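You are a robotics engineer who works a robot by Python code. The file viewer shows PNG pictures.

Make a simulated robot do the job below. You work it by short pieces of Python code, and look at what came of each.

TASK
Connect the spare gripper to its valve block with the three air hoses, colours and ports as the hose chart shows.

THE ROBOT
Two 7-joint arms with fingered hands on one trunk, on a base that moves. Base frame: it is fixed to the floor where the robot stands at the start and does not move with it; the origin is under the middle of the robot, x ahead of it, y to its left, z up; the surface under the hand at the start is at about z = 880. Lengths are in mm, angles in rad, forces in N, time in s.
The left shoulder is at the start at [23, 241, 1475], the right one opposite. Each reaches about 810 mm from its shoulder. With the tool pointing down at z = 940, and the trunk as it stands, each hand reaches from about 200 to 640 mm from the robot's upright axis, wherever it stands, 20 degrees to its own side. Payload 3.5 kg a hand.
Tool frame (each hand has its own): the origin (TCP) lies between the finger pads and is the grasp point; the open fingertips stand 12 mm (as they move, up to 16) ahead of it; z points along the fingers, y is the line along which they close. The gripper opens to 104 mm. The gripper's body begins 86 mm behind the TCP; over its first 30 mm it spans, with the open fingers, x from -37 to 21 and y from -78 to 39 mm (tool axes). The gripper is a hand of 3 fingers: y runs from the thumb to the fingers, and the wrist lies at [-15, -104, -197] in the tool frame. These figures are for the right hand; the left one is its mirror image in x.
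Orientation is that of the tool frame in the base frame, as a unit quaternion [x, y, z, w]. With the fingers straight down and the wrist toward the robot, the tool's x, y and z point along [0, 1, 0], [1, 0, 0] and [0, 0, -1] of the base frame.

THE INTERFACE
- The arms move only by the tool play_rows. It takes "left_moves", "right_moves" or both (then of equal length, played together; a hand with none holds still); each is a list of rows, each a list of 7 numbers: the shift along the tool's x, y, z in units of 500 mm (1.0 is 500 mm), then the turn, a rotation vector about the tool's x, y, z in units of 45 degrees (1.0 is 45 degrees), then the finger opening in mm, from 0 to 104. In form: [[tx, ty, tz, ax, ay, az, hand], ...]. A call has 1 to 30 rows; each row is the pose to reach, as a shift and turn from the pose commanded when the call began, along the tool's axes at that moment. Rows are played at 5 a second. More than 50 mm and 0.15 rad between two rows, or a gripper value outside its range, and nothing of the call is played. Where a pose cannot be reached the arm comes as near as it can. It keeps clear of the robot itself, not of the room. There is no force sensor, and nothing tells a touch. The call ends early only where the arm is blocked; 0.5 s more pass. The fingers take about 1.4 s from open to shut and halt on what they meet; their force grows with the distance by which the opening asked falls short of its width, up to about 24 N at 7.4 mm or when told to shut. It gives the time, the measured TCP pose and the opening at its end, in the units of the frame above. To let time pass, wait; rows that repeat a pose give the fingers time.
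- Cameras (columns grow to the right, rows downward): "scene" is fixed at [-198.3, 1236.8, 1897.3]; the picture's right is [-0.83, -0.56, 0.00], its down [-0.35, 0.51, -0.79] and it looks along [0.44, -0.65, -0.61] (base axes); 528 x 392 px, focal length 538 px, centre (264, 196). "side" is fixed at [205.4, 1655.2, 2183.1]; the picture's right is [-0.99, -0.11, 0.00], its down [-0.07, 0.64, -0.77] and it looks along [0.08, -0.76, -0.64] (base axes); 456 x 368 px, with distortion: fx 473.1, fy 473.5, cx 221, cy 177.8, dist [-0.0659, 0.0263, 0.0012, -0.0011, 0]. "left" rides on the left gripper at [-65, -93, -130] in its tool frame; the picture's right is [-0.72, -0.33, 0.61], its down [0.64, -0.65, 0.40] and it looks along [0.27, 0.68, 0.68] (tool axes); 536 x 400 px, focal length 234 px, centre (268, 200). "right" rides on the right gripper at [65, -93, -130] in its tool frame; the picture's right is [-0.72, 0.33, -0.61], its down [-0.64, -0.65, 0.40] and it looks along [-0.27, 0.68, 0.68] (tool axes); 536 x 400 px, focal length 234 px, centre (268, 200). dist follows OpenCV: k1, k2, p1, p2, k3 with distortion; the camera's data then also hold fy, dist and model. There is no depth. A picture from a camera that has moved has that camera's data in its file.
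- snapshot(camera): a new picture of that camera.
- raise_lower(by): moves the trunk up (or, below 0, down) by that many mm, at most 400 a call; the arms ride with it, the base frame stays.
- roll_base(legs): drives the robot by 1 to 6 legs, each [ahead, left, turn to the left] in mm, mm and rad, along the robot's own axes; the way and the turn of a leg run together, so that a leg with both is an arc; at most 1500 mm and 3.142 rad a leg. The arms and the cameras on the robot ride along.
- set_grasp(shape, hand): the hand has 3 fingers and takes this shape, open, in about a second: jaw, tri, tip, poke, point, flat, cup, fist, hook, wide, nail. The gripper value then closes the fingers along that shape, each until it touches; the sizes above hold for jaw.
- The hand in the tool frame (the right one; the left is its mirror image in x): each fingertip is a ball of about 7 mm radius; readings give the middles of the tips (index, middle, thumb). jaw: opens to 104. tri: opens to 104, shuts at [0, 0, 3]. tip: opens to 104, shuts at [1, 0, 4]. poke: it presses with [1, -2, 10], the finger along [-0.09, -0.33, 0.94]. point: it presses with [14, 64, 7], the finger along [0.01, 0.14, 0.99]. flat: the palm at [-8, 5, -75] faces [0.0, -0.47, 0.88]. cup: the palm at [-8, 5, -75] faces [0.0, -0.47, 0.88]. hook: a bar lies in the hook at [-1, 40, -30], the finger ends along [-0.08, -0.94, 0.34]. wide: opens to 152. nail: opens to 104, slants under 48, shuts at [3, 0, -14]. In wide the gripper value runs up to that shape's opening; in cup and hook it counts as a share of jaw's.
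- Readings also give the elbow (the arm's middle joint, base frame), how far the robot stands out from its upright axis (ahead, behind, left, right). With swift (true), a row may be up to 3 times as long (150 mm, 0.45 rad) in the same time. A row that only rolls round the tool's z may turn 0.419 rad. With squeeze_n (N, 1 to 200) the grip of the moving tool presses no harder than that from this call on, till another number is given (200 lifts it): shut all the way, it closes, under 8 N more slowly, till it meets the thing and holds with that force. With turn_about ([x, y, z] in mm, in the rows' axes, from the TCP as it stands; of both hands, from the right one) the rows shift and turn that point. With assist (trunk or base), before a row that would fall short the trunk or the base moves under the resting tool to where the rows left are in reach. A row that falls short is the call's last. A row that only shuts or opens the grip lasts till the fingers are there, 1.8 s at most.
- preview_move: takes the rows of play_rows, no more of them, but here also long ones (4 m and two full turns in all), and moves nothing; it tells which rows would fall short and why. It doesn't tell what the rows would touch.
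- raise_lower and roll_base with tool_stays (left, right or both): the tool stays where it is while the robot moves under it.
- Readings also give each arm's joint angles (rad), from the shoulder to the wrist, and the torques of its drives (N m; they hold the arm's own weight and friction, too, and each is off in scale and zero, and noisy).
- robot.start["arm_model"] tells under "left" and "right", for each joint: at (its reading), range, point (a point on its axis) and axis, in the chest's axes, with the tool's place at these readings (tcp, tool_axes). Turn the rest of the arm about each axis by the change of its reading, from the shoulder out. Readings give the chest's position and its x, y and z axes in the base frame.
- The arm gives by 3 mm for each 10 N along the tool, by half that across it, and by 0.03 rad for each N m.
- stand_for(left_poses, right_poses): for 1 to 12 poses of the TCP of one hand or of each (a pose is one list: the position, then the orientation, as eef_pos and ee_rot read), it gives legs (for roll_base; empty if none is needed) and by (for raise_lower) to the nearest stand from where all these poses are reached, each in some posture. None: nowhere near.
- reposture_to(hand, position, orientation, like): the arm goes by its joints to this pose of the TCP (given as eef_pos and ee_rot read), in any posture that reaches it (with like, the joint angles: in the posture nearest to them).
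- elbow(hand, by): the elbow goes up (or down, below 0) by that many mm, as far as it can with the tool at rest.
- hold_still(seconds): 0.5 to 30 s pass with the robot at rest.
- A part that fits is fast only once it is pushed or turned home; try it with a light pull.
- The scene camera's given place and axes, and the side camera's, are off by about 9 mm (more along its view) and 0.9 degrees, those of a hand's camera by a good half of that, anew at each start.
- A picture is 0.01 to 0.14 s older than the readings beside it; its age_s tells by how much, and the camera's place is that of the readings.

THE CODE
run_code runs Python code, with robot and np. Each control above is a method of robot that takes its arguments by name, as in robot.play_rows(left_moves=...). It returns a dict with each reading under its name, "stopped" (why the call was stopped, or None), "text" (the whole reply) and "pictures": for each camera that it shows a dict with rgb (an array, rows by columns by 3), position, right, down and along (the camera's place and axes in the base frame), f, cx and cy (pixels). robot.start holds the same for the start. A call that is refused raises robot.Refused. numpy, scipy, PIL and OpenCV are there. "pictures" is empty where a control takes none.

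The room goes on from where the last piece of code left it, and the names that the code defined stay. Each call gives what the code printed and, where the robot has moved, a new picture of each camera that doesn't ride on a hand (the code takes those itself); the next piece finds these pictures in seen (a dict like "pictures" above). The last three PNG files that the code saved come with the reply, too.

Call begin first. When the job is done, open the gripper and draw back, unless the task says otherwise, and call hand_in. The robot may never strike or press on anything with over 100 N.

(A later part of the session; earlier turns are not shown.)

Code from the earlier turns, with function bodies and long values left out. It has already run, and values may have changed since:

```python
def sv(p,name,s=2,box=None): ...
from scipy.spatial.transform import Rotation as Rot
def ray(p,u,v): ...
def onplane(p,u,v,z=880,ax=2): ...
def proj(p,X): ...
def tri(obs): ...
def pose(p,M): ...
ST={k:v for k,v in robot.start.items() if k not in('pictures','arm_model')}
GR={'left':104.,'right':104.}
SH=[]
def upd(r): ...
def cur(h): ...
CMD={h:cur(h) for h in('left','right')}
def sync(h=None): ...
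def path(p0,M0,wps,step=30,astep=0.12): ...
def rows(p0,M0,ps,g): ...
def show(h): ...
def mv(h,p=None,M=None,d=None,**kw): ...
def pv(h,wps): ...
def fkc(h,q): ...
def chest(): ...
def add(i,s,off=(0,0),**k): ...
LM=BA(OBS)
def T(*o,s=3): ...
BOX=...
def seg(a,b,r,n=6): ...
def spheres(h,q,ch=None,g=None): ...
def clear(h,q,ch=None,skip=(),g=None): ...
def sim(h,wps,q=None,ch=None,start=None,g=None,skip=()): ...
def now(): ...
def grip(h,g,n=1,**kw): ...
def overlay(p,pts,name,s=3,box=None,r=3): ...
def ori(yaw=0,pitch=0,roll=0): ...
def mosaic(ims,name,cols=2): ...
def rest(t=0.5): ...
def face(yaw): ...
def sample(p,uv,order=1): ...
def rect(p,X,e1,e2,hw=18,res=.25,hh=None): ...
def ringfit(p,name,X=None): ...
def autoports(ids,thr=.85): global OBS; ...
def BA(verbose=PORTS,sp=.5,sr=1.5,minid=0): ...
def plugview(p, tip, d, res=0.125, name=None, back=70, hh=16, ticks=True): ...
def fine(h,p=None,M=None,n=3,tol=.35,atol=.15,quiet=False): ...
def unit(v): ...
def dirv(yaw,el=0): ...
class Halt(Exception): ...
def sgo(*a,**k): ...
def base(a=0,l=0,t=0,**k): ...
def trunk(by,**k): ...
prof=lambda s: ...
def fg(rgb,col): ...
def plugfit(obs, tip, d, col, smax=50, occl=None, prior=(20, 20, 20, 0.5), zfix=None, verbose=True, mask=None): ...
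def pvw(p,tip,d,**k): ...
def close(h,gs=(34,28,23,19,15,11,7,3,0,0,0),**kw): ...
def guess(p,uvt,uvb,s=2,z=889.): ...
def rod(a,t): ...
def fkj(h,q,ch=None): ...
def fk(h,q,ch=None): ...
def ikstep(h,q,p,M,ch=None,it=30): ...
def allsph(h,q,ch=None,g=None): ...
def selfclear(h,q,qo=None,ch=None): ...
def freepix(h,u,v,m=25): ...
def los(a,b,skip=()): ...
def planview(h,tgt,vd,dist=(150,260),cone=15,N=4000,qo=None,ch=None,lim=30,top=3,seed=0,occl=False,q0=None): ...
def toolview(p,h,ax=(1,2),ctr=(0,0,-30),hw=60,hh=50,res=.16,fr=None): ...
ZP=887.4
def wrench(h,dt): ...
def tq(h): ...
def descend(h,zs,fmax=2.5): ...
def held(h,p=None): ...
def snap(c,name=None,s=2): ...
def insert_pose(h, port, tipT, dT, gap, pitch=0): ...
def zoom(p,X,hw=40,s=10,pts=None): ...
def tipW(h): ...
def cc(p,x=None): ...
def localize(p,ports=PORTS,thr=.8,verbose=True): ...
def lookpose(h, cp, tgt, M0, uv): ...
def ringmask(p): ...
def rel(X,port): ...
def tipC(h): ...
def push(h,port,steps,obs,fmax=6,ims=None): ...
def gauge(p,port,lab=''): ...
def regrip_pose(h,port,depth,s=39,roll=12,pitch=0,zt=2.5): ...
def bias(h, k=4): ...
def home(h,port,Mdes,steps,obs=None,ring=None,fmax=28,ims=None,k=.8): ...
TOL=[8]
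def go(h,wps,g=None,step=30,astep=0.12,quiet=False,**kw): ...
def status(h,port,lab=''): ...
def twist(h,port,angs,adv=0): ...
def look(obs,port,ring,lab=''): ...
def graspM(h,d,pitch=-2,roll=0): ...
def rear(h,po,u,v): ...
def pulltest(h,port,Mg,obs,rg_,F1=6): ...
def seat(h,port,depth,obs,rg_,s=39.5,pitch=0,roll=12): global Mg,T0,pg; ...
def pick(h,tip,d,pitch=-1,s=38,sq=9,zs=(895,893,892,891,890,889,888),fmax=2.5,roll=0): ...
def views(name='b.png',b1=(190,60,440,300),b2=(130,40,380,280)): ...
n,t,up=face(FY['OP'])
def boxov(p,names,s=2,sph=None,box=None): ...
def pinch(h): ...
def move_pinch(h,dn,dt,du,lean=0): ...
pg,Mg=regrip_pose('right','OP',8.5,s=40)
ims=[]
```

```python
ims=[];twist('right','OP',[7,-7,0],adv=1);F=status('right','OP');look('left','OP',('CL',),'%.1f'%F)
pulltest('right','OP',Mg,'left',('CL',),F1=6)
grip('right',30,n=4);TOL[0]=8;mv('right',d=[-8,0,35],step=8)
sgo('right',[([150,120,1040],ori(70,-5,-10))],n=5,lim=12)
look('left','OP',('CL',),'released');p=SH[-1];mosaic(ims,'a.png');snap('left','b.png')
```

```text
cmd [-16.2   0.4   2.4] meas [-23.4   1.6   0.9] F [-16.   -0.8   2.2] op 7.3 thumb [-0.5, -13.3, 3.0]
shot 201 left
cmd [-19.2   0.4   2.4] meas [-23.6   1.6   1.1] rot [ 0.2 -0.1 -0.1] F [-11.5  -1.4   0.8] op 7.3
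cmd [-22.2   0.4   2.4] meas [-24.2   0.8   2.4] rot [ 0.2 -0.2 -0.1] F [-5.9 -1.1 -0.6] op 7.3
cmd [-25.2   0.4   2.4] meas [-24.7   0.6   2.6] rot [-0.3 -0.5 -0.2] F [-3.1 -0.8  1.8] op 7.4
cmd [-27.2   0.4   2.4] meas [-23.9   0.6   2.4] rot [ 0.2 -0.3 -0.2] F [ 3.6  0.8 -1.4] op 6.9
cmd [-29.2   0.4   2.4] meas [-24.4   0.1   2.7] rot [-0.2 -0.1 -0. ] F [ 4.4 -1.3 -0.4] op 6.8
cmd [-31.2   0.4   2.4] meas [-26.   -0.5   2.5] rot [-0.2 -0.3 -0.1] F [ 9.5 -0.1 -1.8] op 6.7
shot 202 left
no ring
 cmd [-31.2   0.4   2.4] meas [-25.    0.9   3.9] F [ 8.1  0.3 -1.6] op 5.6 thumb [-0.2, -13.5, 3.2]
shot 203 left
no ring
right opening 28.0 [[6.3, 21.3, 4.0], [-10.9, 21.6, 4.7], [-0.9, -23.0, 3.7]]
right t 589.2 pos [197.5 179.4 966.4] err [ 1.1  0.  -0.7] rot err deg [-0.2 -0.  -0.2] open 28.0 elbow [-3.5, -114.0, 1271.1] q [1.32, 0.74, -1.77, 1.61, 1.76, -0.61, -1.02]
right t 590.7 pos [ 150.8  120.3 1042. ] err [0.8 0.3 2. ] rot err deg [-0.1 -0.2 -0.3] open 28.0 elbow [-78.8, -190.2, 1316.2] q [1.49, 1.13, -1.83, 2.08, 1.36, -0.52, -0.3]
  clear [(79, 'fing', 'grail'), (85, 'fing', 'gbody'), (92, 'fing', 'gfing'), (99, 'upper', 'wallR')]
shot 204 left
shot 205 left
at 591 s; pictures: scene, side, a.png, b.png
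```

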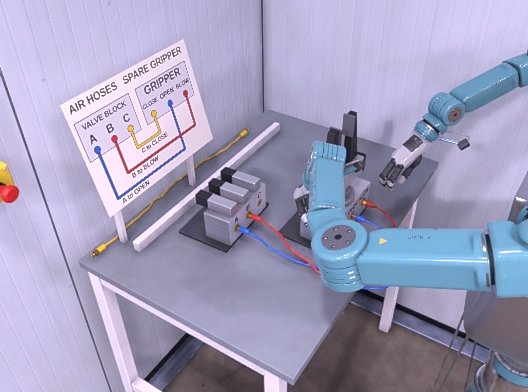

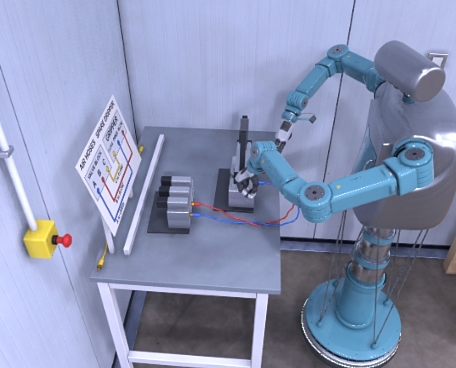

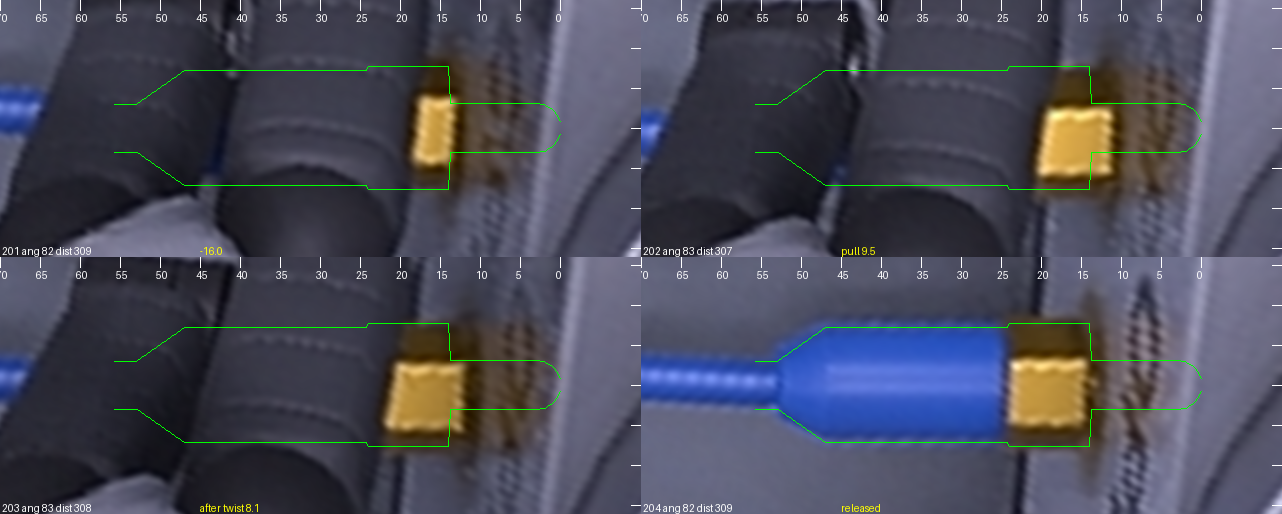

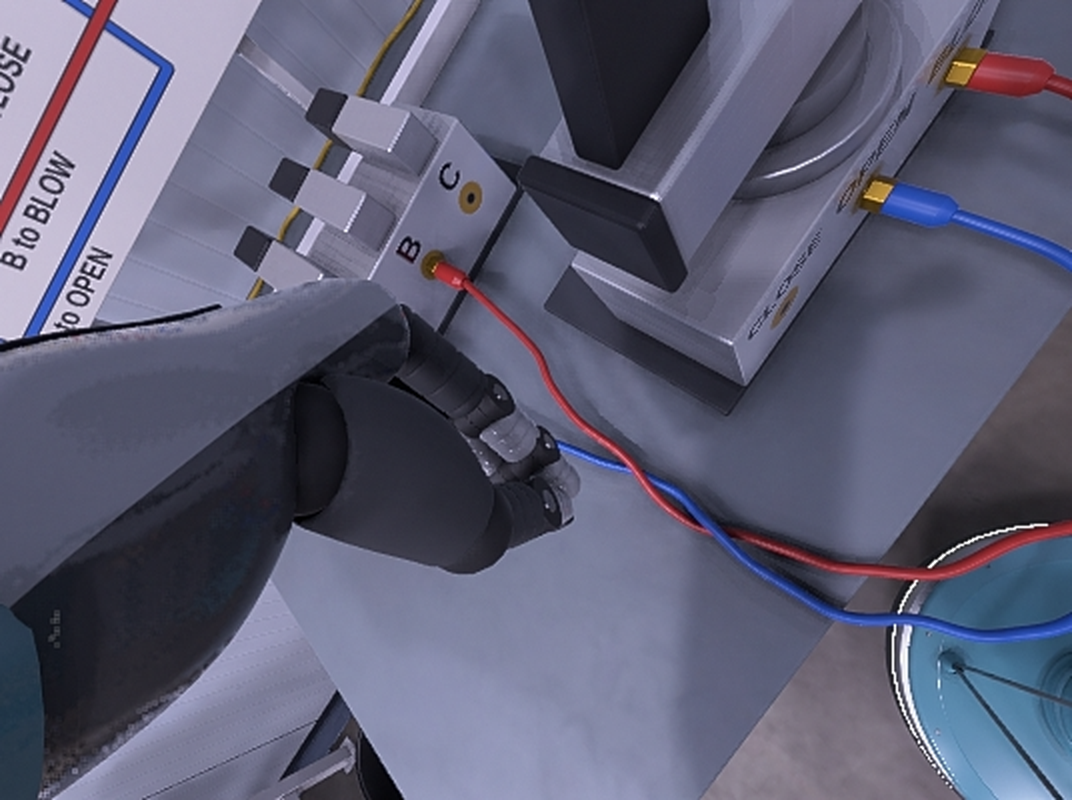

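```python
print('bin rim',tri([(cc(SH[10]),748/3,1070/3),(cc(SH[13]),835/3,1135/3),(cc(SH[19]),443/2,727/2),(cc(SH[25]),100/2,668/2)]))
zb=tri([(cc(SH[10]),748/3,1070/3),(cc(SH[13]),835/3,1135/3),(cc(SH[19]),443/2,727/2),(cc(SH[25]),100/2,668/2)])[0][2]
for u,v in[(750,982),(695,1070),(750,1160),(803,1070)]:print(onplane(cc(SH[10]),u/3,v/3,zb))
print('legs',onplane(cc(SH[13]),1412/3,950/3,0),onplane(cc(SH[13]),1035/3,715/3,0))
print('estop',LM['estop'],T((13,165,243),(10,298,338)),T((13,101,335),(10,224,452)))
print('t1',LM['t1'],'t2',LM['t2'],'cBL',LM['cBL'],'cTL',LM['cTL'])
ty,dy=plugfit([(SH[i],None) for i in(4,13,15,16,17,19)],[749,661,ZP],dirv(90),'yellow',zfix=ZP)
mosaic([pvw(SH[i],ty,dy) for i in(13,15,16,17)],'a.png')
sgo('left',[([200,560,1080],ori(-15,0,0))],n=8)
sgo('right',[([130,130,1150],ori(10,-10,0))],n=5)
now()
```

```text
bin rim (array([ 463.3, 1282.4,  285.6]), array([ 9.1, 16.5, 13.2, 38.5]))
[ 590.9 1251.4  285.6]
[ 497.2 1394.6  285.6]
[ 361.7 1296.7  285.6]
[ 448.4 1171.5  285.6]
legs [162.6 661.1   0. ] [729.4 674.2   0. ]
estop [ 739.6  805.  1200.5] (array([ 844.7,  772.3, 1239.5]), array([1., 1.])) (array([ 780.9,  841.6, 1238.8]), array([0.6, 0.6]))
t1 [775.2 682.7 879.2] t2 [119.5 667.6 878.6] cBL [ 681.3  623.1 1031.4] cTL [ 753.8  625.5 1322.2]
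tip [753.92, 661.84, 887.4] dir [0.071, 0.997, -0.0] yaw 85.9 el -0.0 rms 0.146
left t 593.3 pos [ 199.8  558.5 1080.9] err [-0.2 -1.5  0.9] rot err deg [ 0.1 -0.1 -0.1] open 0.2 elbow [-81.8, 810.5, 1290.1] q [1.21, 1.12, -1.32, 2.09, 0.91, -1.07, 0.81]
  clear [(186, 'fing', 'table'), (186, 'thumb', 'table'), (259, 'fing', 'grail'), (260, 'palm', 'table')]
['right hand out of reach, approached as far as the arm can: row 1 (row 1: joint 4 at its end (1 is at the shoulder); short by 4.0 mm and 0.035 rad)']
right t 596.8 pos [ 132.4  131.7 1147.2] err [ 2.4  1.7 -2.8] rot err deg [-0.5  0.2  2.1] open 28.0 elbow [-64.8, -184.0, 1319.8] q [1.42, 1.07, -1.48, 2.51, 0.68, -1.34, 1.3]
Traceback (most recent call last):
  File "code102", line 11, in <module>
    sgo('right',[([130,130,1150],ori(10,-10,0))],n=5)
    ~~~^^^^^^^^^^^^^^^^^^^^^^^^^^^^^^^^^^^^^^^^^^^^^^
  File "code20", line 19, in sgo
    if not _sgo(*a,**k): raise Halt()
           ~~~~^^^^^^^^
  File "code11", line 12, in sgo
    if not go(h,ch,quiet=True,step=50,astep=0.149,**kw): return False
           ~~^^^^^^^^^^^^^^^^^^^^^^^^^^^^^^^^^^^^^^^^^^
  File "code55", line 13, in go
    print([l for l in r['text'].split('\n') if 'reach' in l or 'stop' in l]);show(h);sync(h);raise Halt()
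                                                                                             ^^^^^^^^^^^^
Halt
at 597 s; pictures: scene, side, a.png
```

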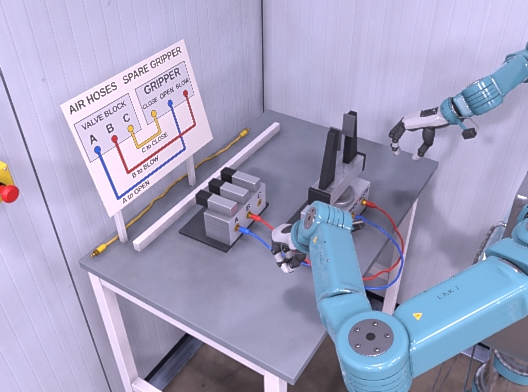

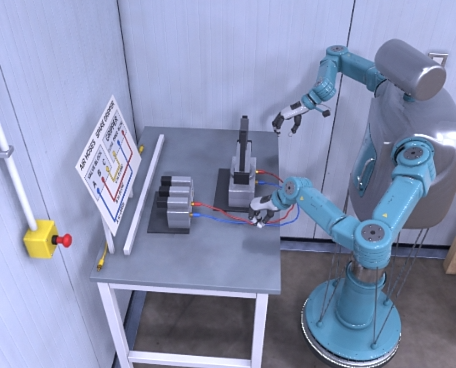

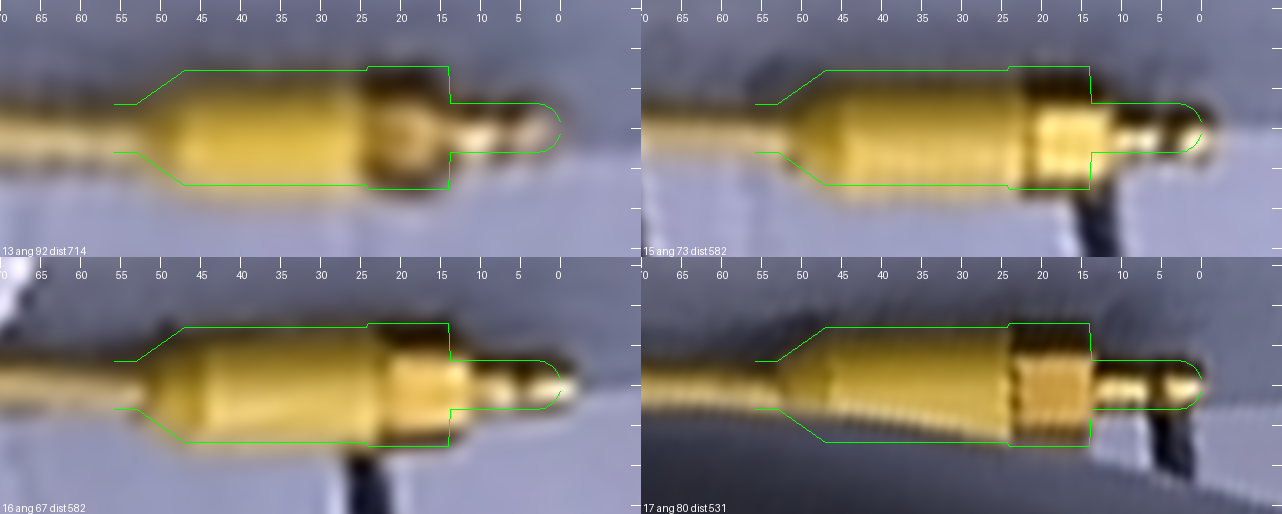

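```python
p1=snap('scene','a.png'); p2=snap('side','b.png')
```

```text
shot 206 scene
shot 207 side
at 597 s; pictures: a.png, b.png
```

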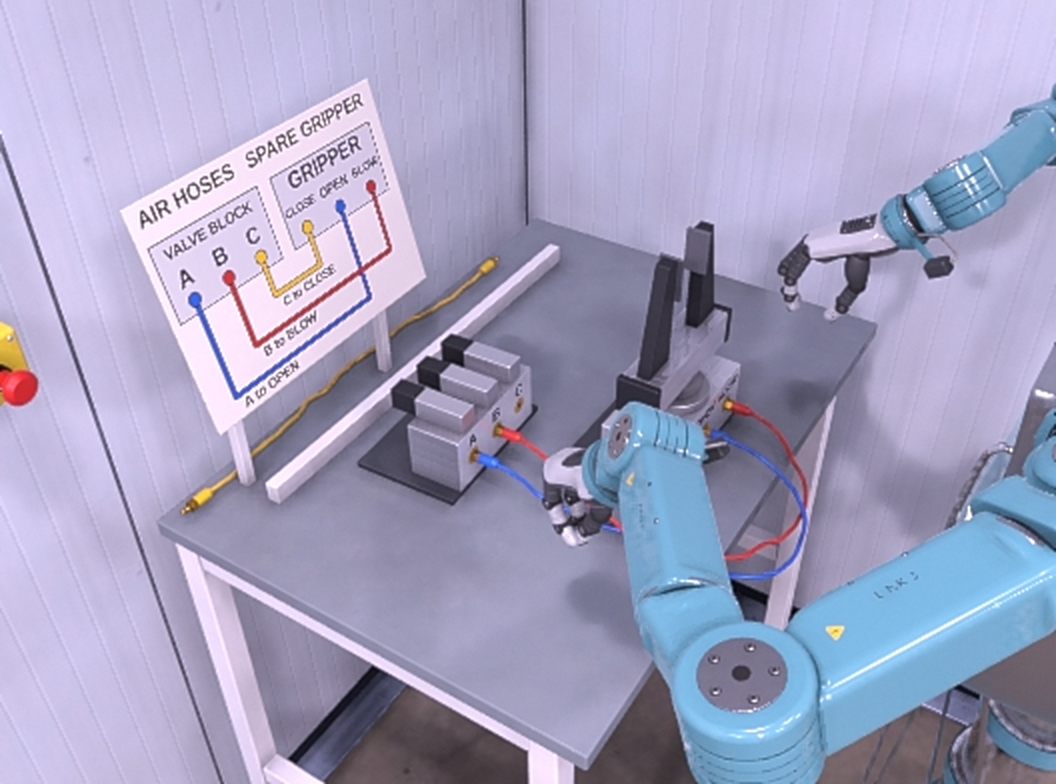

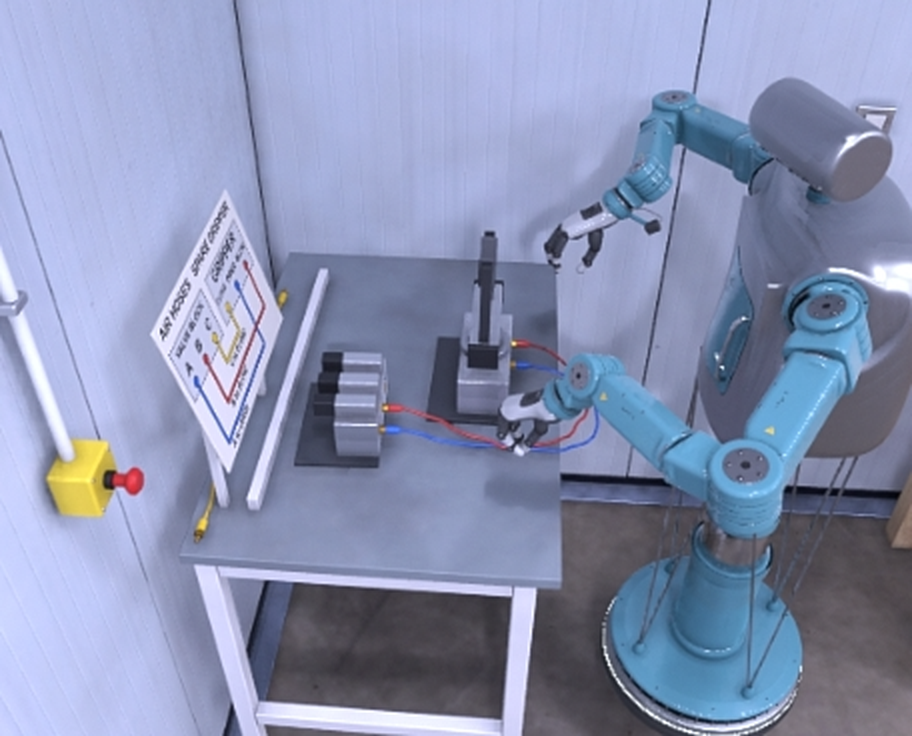

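```python
sync();TOL[0]=8
mv('right',[170,110,1170],ori(12,-10),step=15)
base(0,640,0)
p1=snap('scene');p2=snap('side');sv(p1,'a.png',2);sv(p2,'b.png',2)
```

```text
right t 598.1 pos [ 170.   108.7 1169.1] err [ 0.  -1.3 -0.9] rot err deg [ 0.2 -0.  -0.2] open 28.0 elbow [-75.8, -188.0, 1331.9] q [1.47, 1.12, -1.43, 2.38, 0.8, -1.23, 1.16]
left [ 198.2 1196.7 1080.5] elbow [-86.5, 1447.8, 1292.5] [(532, 'fing', 'table'), (540, 'thumb', 'table'), (552, 'cam', 'table')]
right [ 170.9  746.  1169.4] elbow [-72.4, 448.9, 1330.5] [(277, 'thumb', 'table'), (284, 'fing', 'table'), (353, 'palm', 'table')]
base [-265.1, 944.9, 0.003] chest [-251.8, 945.0, 1350.5] out [512.0, 240.0, 567.0, 563.0]
shot 208 scene
shot 209 side
at 602 s; pictures: scene, side, a.png, b.png
```

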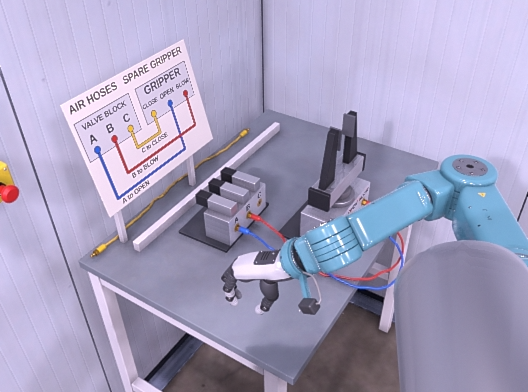

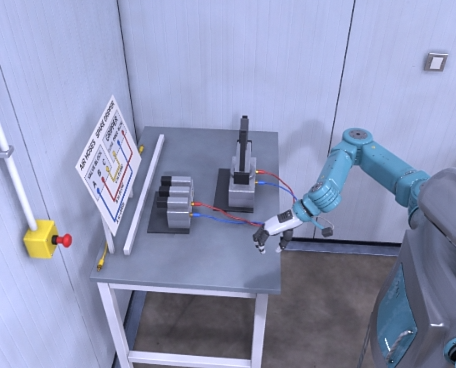

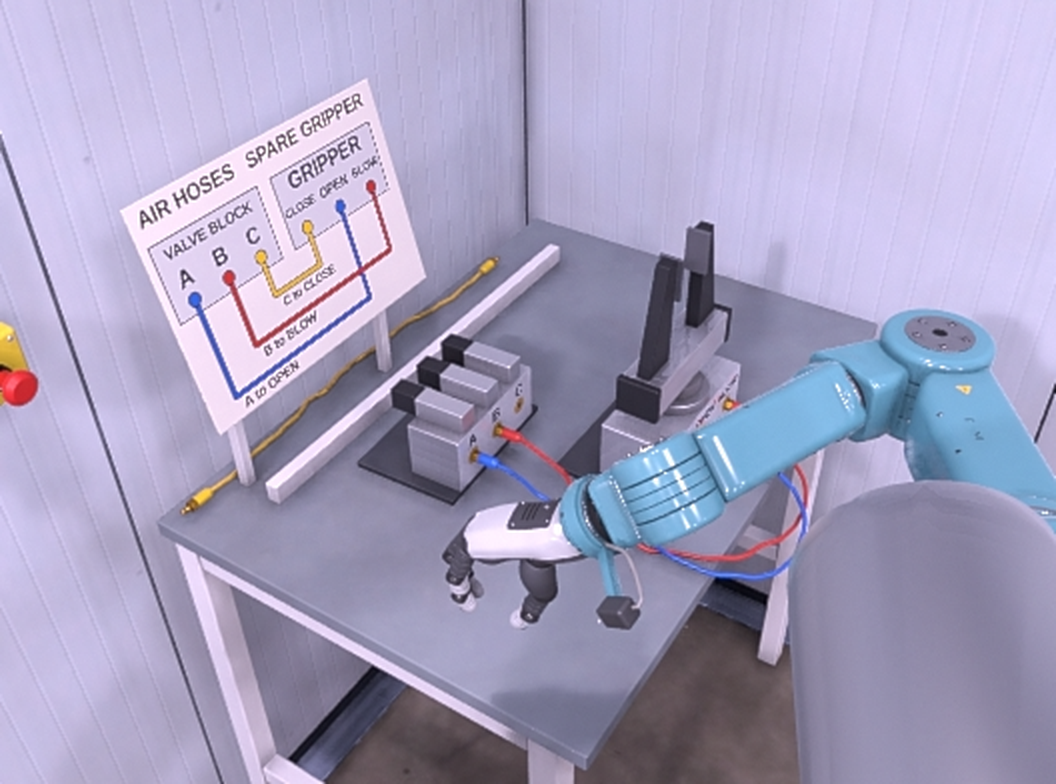

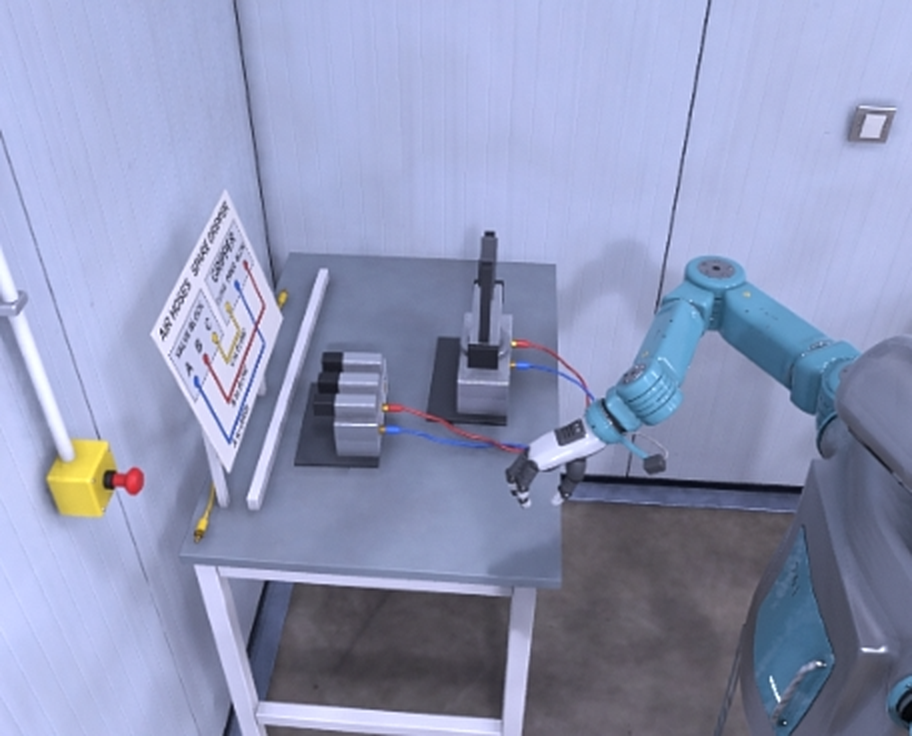

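```python
def hyp(bx,by,hd,dz=0):
    b=np.array(ST['robot x, y, heading']);R=Rot.from_euler('z',np.radians(hd)-b[2]).as_matrix()
    Tf=lambda p,M:(R@(p-np.r_[b[:2],0])+np.array([bx,by,dz]),R@M)
    return Tf(*chest()),{h:Tf(*CMD[h]) for h in CMD}
ch,st=hyp(170,950,10)
for h in st: print(h,st[h][0],clear(h,ST[h+'_joint angles'],ch)[:4])
for s,yaw,roll in[(22,0,-15),(22,-5,-12),(22,-10,-8),(30,-5,-15),(30,-15,-10),(34,-10,-15)]:
    M=ori(yaw,-1,roll);G=np.array([754,662-s,892.5])
    print(s,yaw,roll)
    q=sim('right',[([600,760,1000],M),([740,720,940],M),(G+[0,20,25],M),(G,M)],ch=ch,start=st['right'],g=26,skip=('table',))
```

```text
left [ 583.5 1277.2 1080.5] [(230, 'fing', 'wallB'), (231, 'palm', 'wallB'), (268, 'thumb', 'wallB'), (296, 'wrist', 'wallB')]
right [ 633.6  828.4 1169.4] [(63, 'fing', 'estop'), (78, 'palm', 'estop'), (113, 'thumb', 'estop'), (149, 'wrist', 'estop')]
22 0 -15
sim right ikerr 0.0 q [1.1, 0.9, -1.7, 1.39, 0.43, -0.85, 1.24] elbow [ 461.4  536.5 1242. ] [(-6, 'wrist', 'chart1'), (14, 'fore', 'chart1'), (14, 'palm', 'chart1'), (41, 'wrist', 'estop'), (42, 'fore', 'chart2')]
22 -5 -12
sim right ikerr 0.0 q [1.09, 0.9, -1.68, 1.38, 0.46, -0.86, 1.3] elbow [ 461.   536.6 1240.9] [(-7, 'wrist', 'chart1'), (12, 'fore', 'chart1'), (12, 'palm', 'chart1'), (39, 'fore', 'chart2'), (39, 'wrist', 'estop')]
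22 -10 -8
sim right ikerr 0.0 q [1.08, 0.9, -1.65, 1.38, 0.48, -0.86, 1.37] elbow [ 458.7  534.4 1240.2] [(-12, 'wrist', 'chart1'), (7, 'fore', 'chart1'), (8, 'palm', 'chart1'), (35, 'fore', 'chart2'), (37, 'wrist', 'chart2')]
30 -5 -15
sim right ikerr 0.0 q [1.09, 0.89, -1.69, 1.37, 0.45, -0.9, 1.29] elbow [ 463.   539.1 1240.8] [(-8, 'wrist', 'chart1'), (11, 'palm', 'chart1'), (13, 'fore', 'chart1'), (39, 'wrist', 'estop'), (40, 'fore', 'chart2')]
30 -15 -10
sim right ikerr 0.0 q [1.08, 0.88, -1.65, 1.35, 0.49, -0.95, 1.42] elbow [ 463.1  540.9 1238. ] [(-8, 'wrist', 'chart1'), (8, 'palm', 'chart1'), (11, 'fore', 'chart1'), (35, 'wrist', 'estop'), (36, 'fore', 'chart2')]
34 -10 -15
sim right ikerr 0.0 q [1.09, 0.87, -1.68, 1.35, 0.46, -0.96, 1.34] elbow [ 465.9  543.8 1238.9] [(-5, 'wrist', 'chart1'), (11, 'palm', 'chart1'), (15, 'fore', 'chart1'), (36, 'wrist', 'estop'), (37, 'fing', 'post1')]
at 602 s; pictures: none, as the robot has not moved
```

```python
for k in('chart1','chart2','chart3'):BOX.pop(k,None)
for i in range(15):
    z0=1031+i*19.5;x0=681+(z0-1031)*73/291
    BOX['ch%d'%i]=([x0,204,z0-2],[x0+14,626,z0+19.5])
sgo('right',[([150,690,1070],ori(0,-5))])
base(230,5,0)
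base(205,0,0)
p1=snap('scene');p2=snap('side');sv(p1,'a.png',2);sv(p2,'b.png',2)
```

```text
right t 604.3 pos [ 150.7  689.  1068.7] err [ 0.7 -1.  -1.3] rot err deg [-0.4 -0.1 -0.1] open 28.0 elbow [-104.5, 435.6, 1301.5] q [1.23, 1.21, -1.52, 2.35, 0.53, -1.22, 1.35]
  clear [(173, 'thumb', 'table'), (177, 'fing', 'table'), (249, 'palm', 'table'), (294, 'wrist', 'table')]
left [ 427.2 1203.8 1080.4] elbow [146.5, 1450.4, 1293.3] [(382, 'fing', 'wallB'), (385, 'palm', 'wallB'), (421, 'fing', 'estop')]
right [ 381.5  696.3 1071.5] elbow [126.3, 441.5, 1301.6] [(174, 'thumb', 'table'), (178, 'fing', 'table'), (199, 'upper', 'gfing')]
base [-35.8, 953.5, 0.005] chest [-20.3, 951.7, 1350.5] out [511.0, 240.0, 568.0, 574.0]
left [ 634.1 1205.6 1079.8] elbow [346.8, 1451.8, 1291.0] [(177, 'fing', 'wallB'), (180, 'palm', 'wallB'), (217, 'thumb', 'wallB')]
right [ 586.4  696.5 1067.7] elbow [331.1, 441.4, 1300.8] [(88, 'fing', 'ch0'), (88, 'fing', 'ch1'), (88, 'fing', 'ch2')]
base [171.7, 954.6, 0.009] chest [184.5, 954.3, 1349.6] out [512.0, 240.0, 568.0, 574.0]
shot 210 scene
shot 211 side
at 609 s; pictures: scene, side, a.png, b.png
```

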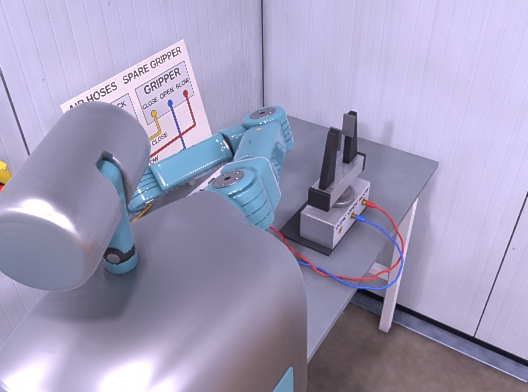

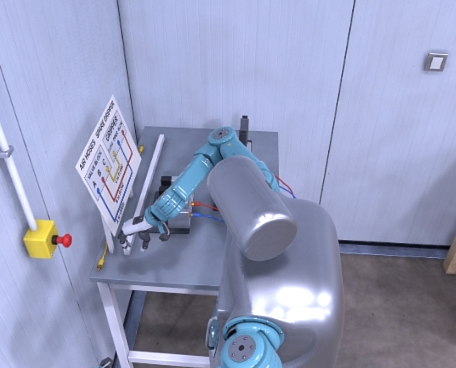

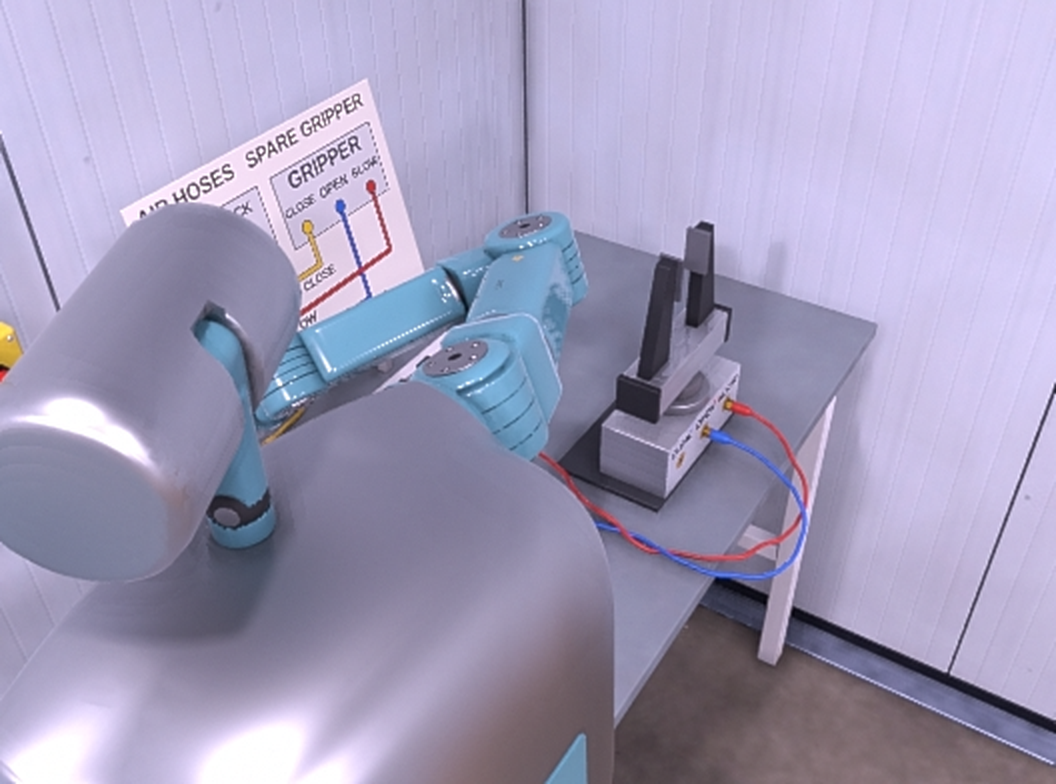

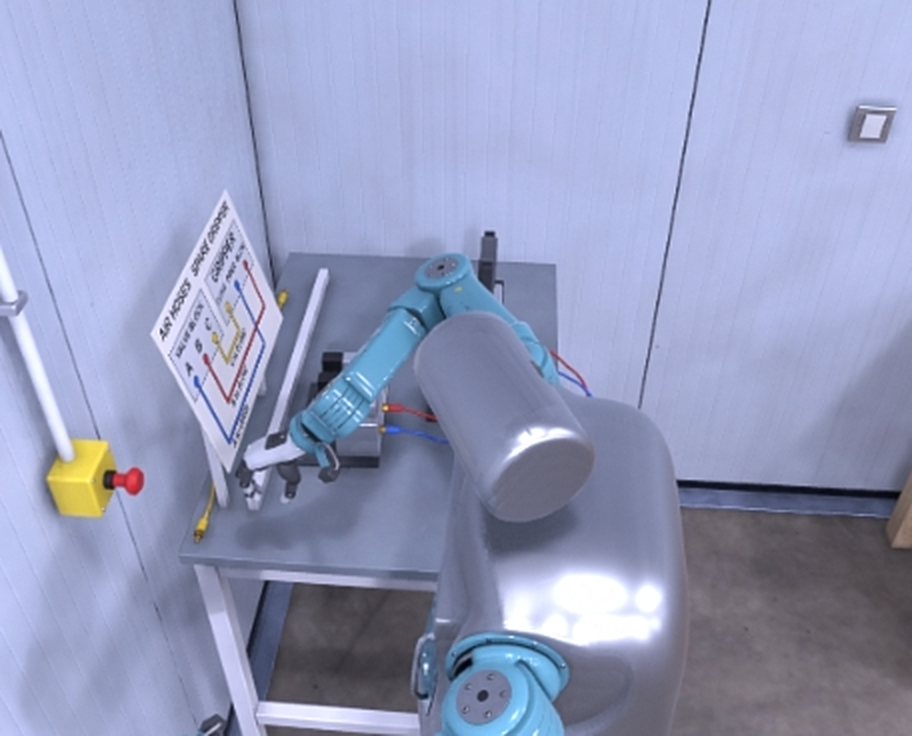

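```python
trunk(-60)
base(25,0,0)
pr=snap('right','a.png')
c=planview('left',[720,630,950],[-0.3,1,0.3],dist=(240,380),cone=14,N=3000,top=5)
for s,yaw,pt,roll in[(22,0,-1,-15),(22,0,-5,-15),(22,0,-1,-20),(30,0,-3,-20),(30,-5,-5,-15)]:
    M=ori(yaw,pt,roll);G=np.array([754,662-s,892.5])
    print(s,yaw,pt,roll)
    q=sim('right',[([640,740,980],M),([740,720,940],M),(G+[0,20,25],M),(G,M)],g=26,skip=('table',))
```

```text
left [ 632.6 1205.2 1020.3] elbow [344.0, 1445.3, 1177.0] [(176, 'fing', 'wallB'), (179, 'palm', 'wallB'), (216, 'thumb', 'wallB')]
right [ 586.5  696.4 1010.6] elbow [319.0, 446.6, 1179.2] [(76, 'fing', 'ch0'), (77, 'fing', 'ch1'), (81, 'fing', 'ch2')]
base [172.1, 954.6, 0.009] chest [195.5, 951.8, 1289.7] out [511.0, 240.0, 566.0, 576.0]
left [ 658.  1206.9 1020.3] elbow [367.6, 1445.9, 1180.1] [(152, 'fing', 'wallB'), (155, 'palm', 'wallB'), (191, 'thumb', 'wallB')]
right [ 612.   696.8 1009.5] elbow [342.1, 447.4, 1180.3] [(61, 'fing', 'ch0'), (62, 'fing', 'ch1'), (65, 'fing', 'ch2')]
base [192.8, 952.0, 0.007] chest [220.3, 953.4, 1288.8] out [512.0, 240.0, 565.0, 576.0]
shot 212 right
192 candidates
2.15 [ 772.2  825.3 1021.1] ((1, -46, -61), (499, 324), 306, (58, 'fing', 'wallB'), (156, 40)) [0.66, 0.01, -0.86, 1.09, 0.22, 0.24, 0.89]
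2.19 [707.8 927.3 943.6] ((-11, 0, -33), (498, 102), 374, (96, 'palm', 'wallB'), (184, 108)) [0.76, 0.33, -0.95, 1.57, 0.67, -0.9, 0.91]
2.22 [758.1 857.4 951.9] ((-6, -22, -50), (487, 215), 326, (60, 'fing', 'wallB'), (176, 72)) [0.71, 0.16, -0.98, 1.24, 0.56, -0.21, 0.87]
2.23 [748.5 888.9 987.6] ((-19, -27, -24), (501, 142), 344, (77, 'fing', 'wallB'), (152, 93)) [0.75, 0.25, -0.98, 1.57, 0.25, -0.63, 0.87]
2.23 [794.9 823.  974.4] ((-58, -28, 16), (403, 50), 276, (35, 'fing', 'wallB'), (139, 79)) [1.04, 0.03, -1.26, 1.11, 0.41, -0.43, 0.29]
22 0 -1 -15
sim right ikerr 0.0 q [0.84, 0.77, -1.06, 1.56, 0.38, -1.13, 0.77] elbow [ 416.2  522.9 1128.7] [(-5, 'wrist', 'ch0'), (-4, 'wrist', 'ch1'), (4, 'wrist', 'ch2'), (15, 'palm', 'ch0'), (17, 'wrist', 'ch3')]
22 0 -5 -15
sim right ikerr 0.0 q [0.81, 0.79, -1.07, 1.6, 0.29, -1.09, 0.85] elbow [ 407.9  517.5 1126.3] [(-3, 'wrist', 'ch0'), (0, 'wrist', 'ch1'), (10, 'wrist', 'ch2'), (16, 'palm', 'ch0'), (23, 'wrist', 'ch3')]
22 0 -1 -20
sim right ikerr 0.0 q [0.86, 0.74, -1.11, 1.55, 0.31, -1.2, 0.79] elbow [ 423.3  530.5 1127.7] [(8, 'wrist', 'ch0'), (9, 'wrist', 'ch1'), (16, 'wrist', 'ch2'), (25, 'palm', 'ch0'), (28, 'wrist', 'ch3')]
30 0 -3 -20
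sim right ikerr 0.0 q [0.85, 0.76, -1.11, 1.57, 0.27, -1.17, 0.82] elbow [ 416.8  523.8 1128.2] [(1, 'wrist', 'ch0'), (3, 'wrist', 'ch1'), (12, 'wrist', 'ch2'), (18, 'palm', 'ch0'), (25, 'wrist', 'ch3')]
30 -5 -5 -15
sim right ikerr 0.0 q [0.81, 0.78, -1.07, 1.58, 0.27, -1.15, 0.92] elbow [ 410.7  520.8 1125.3] [(-5, 'wrist', 'ch0'), (-2, 'wrist', 'ch1'), (8, 'wrist', 'ch2'), (14, 'palm', 'ch0'), (21, 'wrist', 'ch3')]
at 611 s; pictures: scene, side, a.png
```

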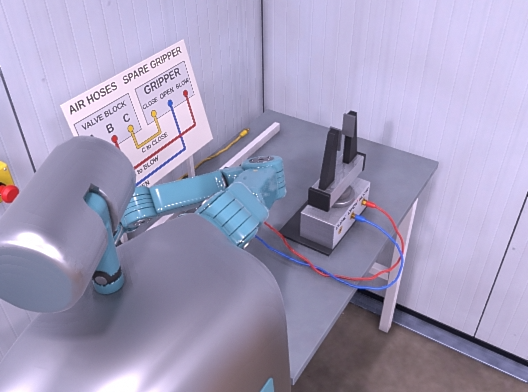

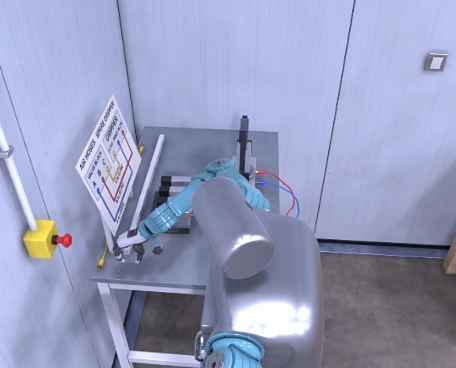

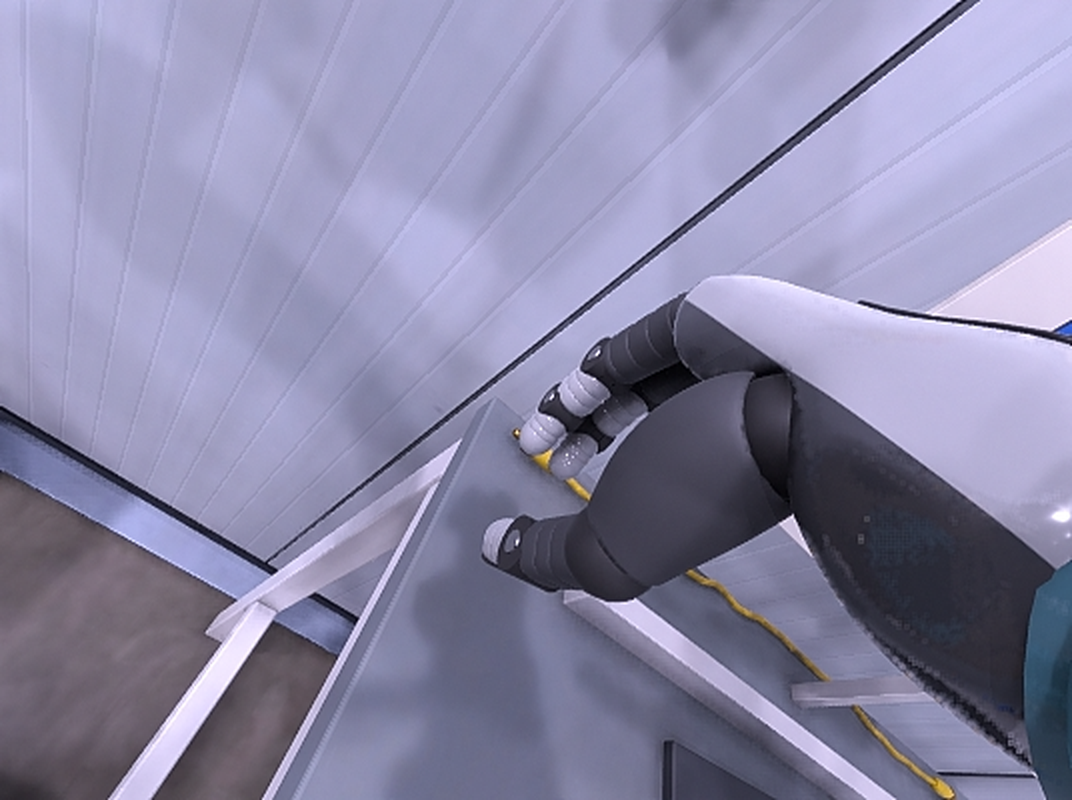

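```python
wl=[([715,1000,1000],ori(-19,-15,-10)),([745,900,988],ori(-19,-27,-24))]
sim('left',wl)
sgo('left',wl,lim=40)
wr=[([660,735,975],ori(0,-5,-25)),([745,715,935],ori(0,-5,-28))]
sim('right',wr,skip=('table',))
sgo('right',wr,lim=30)
rest()
pl=snap('left');pr=snap('right')
P={'chartBL':(681,623,1031),'corner':(775,683,880),'tip':(754,662,887.4),'post':(732,567,880),'rail':(660,578,913)}
overlay(pl,P,'a.png',s=2);overlay(pr,P,'b.png',s=2)
```

```text
sim left ikerr 0.0 q [0.74, 0.29, -0.98, 1.6, 0.3, -0.62, 0.85] elbow [ 435.5 1259.5 1066.4] [(80, 'fing', 'wallB'), (88, 'palm', 'estop'), (92, 'palm', 'wallB'), (95, 'fing', 'estop'), (103, 'thumb', 'wallB')]
left t 616.1 pos [743.9 898.3 988.7] err [-1.1 -1.7  0.7] rot err deg [-0.1  0.  -0.1] open 0.2 elbow [434.3, 1255.6, 1065.5] q [0.73, 0.28, -0.97, 1.59, 0.3, -0.62, 0.83]
  clear [(81, 'fing', 'wallB'), (88, 'palm', 'estop'), (92, 'palm', 'wallB'), (95, 'fing', 'estop')]
sim right ikerr 0.0 q [0.93, 0.57, -1.2, 1.67, 0.13, -1.53, 0.86] elbow [ 452.9  574.1 1120.8] [(57, 'wrist', 'estop'), (64, 'fing', 'wallB'), (66, 'fing', 'ch0'), (67, 'fing', 'ch1'), (69, 'fing', 'ch2')]
right t 620.0 pos [743.6 715.9 934.7] err [-1.4  0.9 -0.3] rot err deg [0.2 0.1 0.1] open 28.0 elbow [451.1, 576.0, 1118.8] q [0.93, 0.57, -1.19, 1.68, 0.12, -1.53, 0.86]
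  clear [(46, 'thumb', 'table'), (50, 'fing', 'table'), (58, 'wrist', 'estop'), (66, 'fing', 'wallB')]
shot 213 left
shot 214 right
at 621 s; pictures: scene, side, a.png, b.png
```

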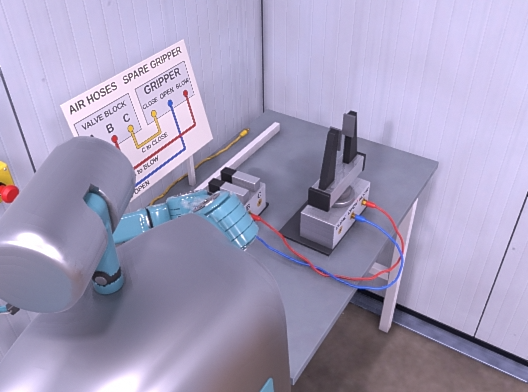

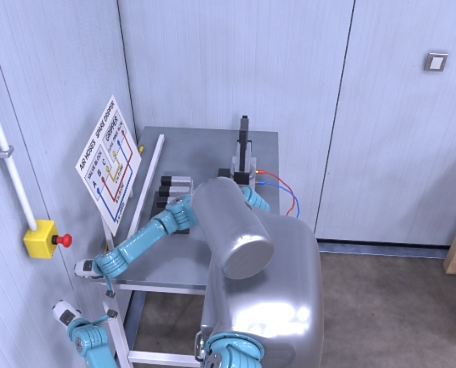

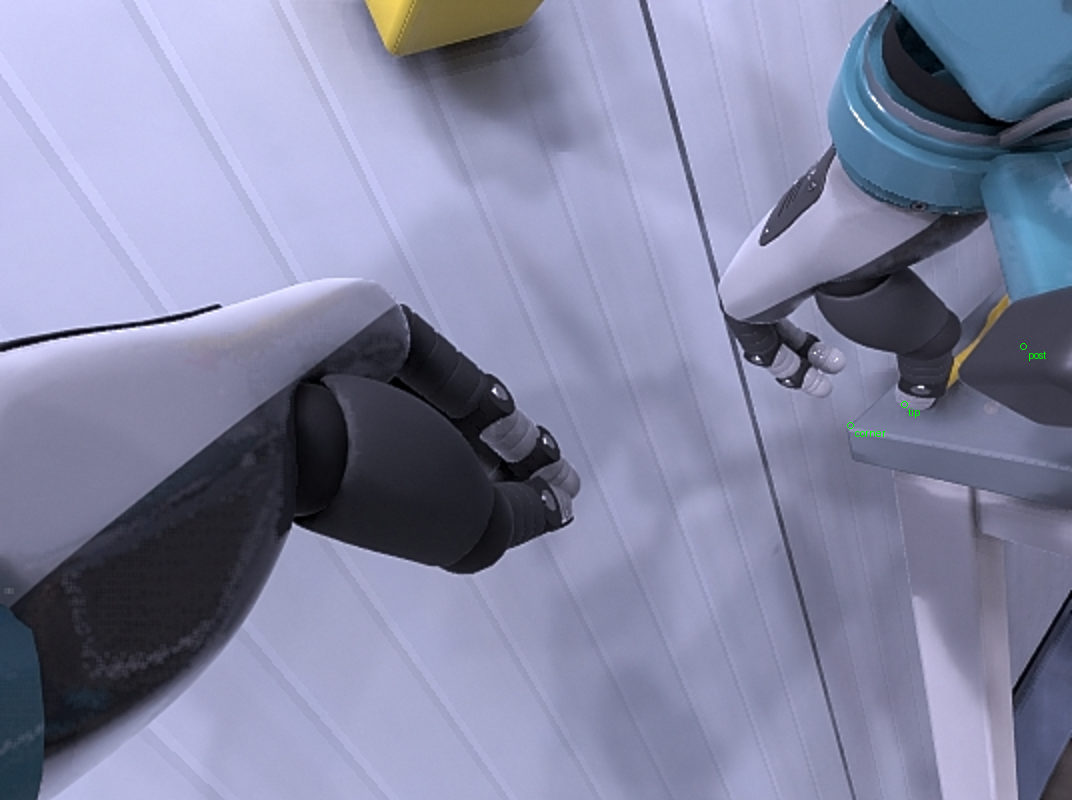

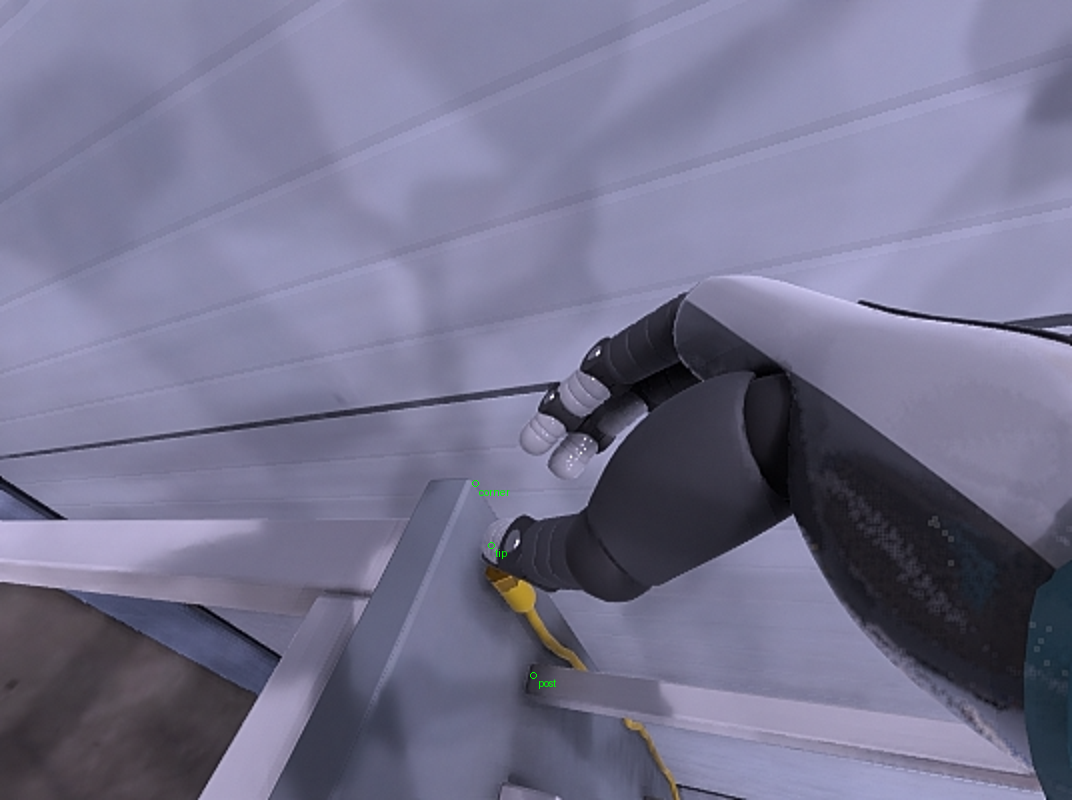

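```python
sgo('right',[([735,690,908],ori(0,-5,-28))],lim=25,step=15)
rest()
pl=snap('left');pr=snap('right')
overlay(pl,P,'a.png',s=2);overlay(pr,P,'b.png',s=2)
mosaic([zoom(pl,[754,640,887],hw=40,s=10),zoom(pr,[754,640,887],hw=40,s=10)],'c.png',2)
```

```text
right t 621.6 pos [735.2 691.4 907.7] err [ 0.2  1.4 -0.3] rot err deg [ 0.2  0.1 -0. ] open 28.0 elbow [434.8, 557.1, 1116.8] q [0.87, 0.63, -1.2, 1.67, 0.09, -1.45, 0.89]
  clear [(10, 'thumb', 'table'), (13, 'fing', 'table'), (75, 'fing', 'wallB'), (82, 'wrist', 'ch0')]
shot 215 left
shot 216 right
at 622 s; pictures: scene, side, a.png, b.png, c.png
```

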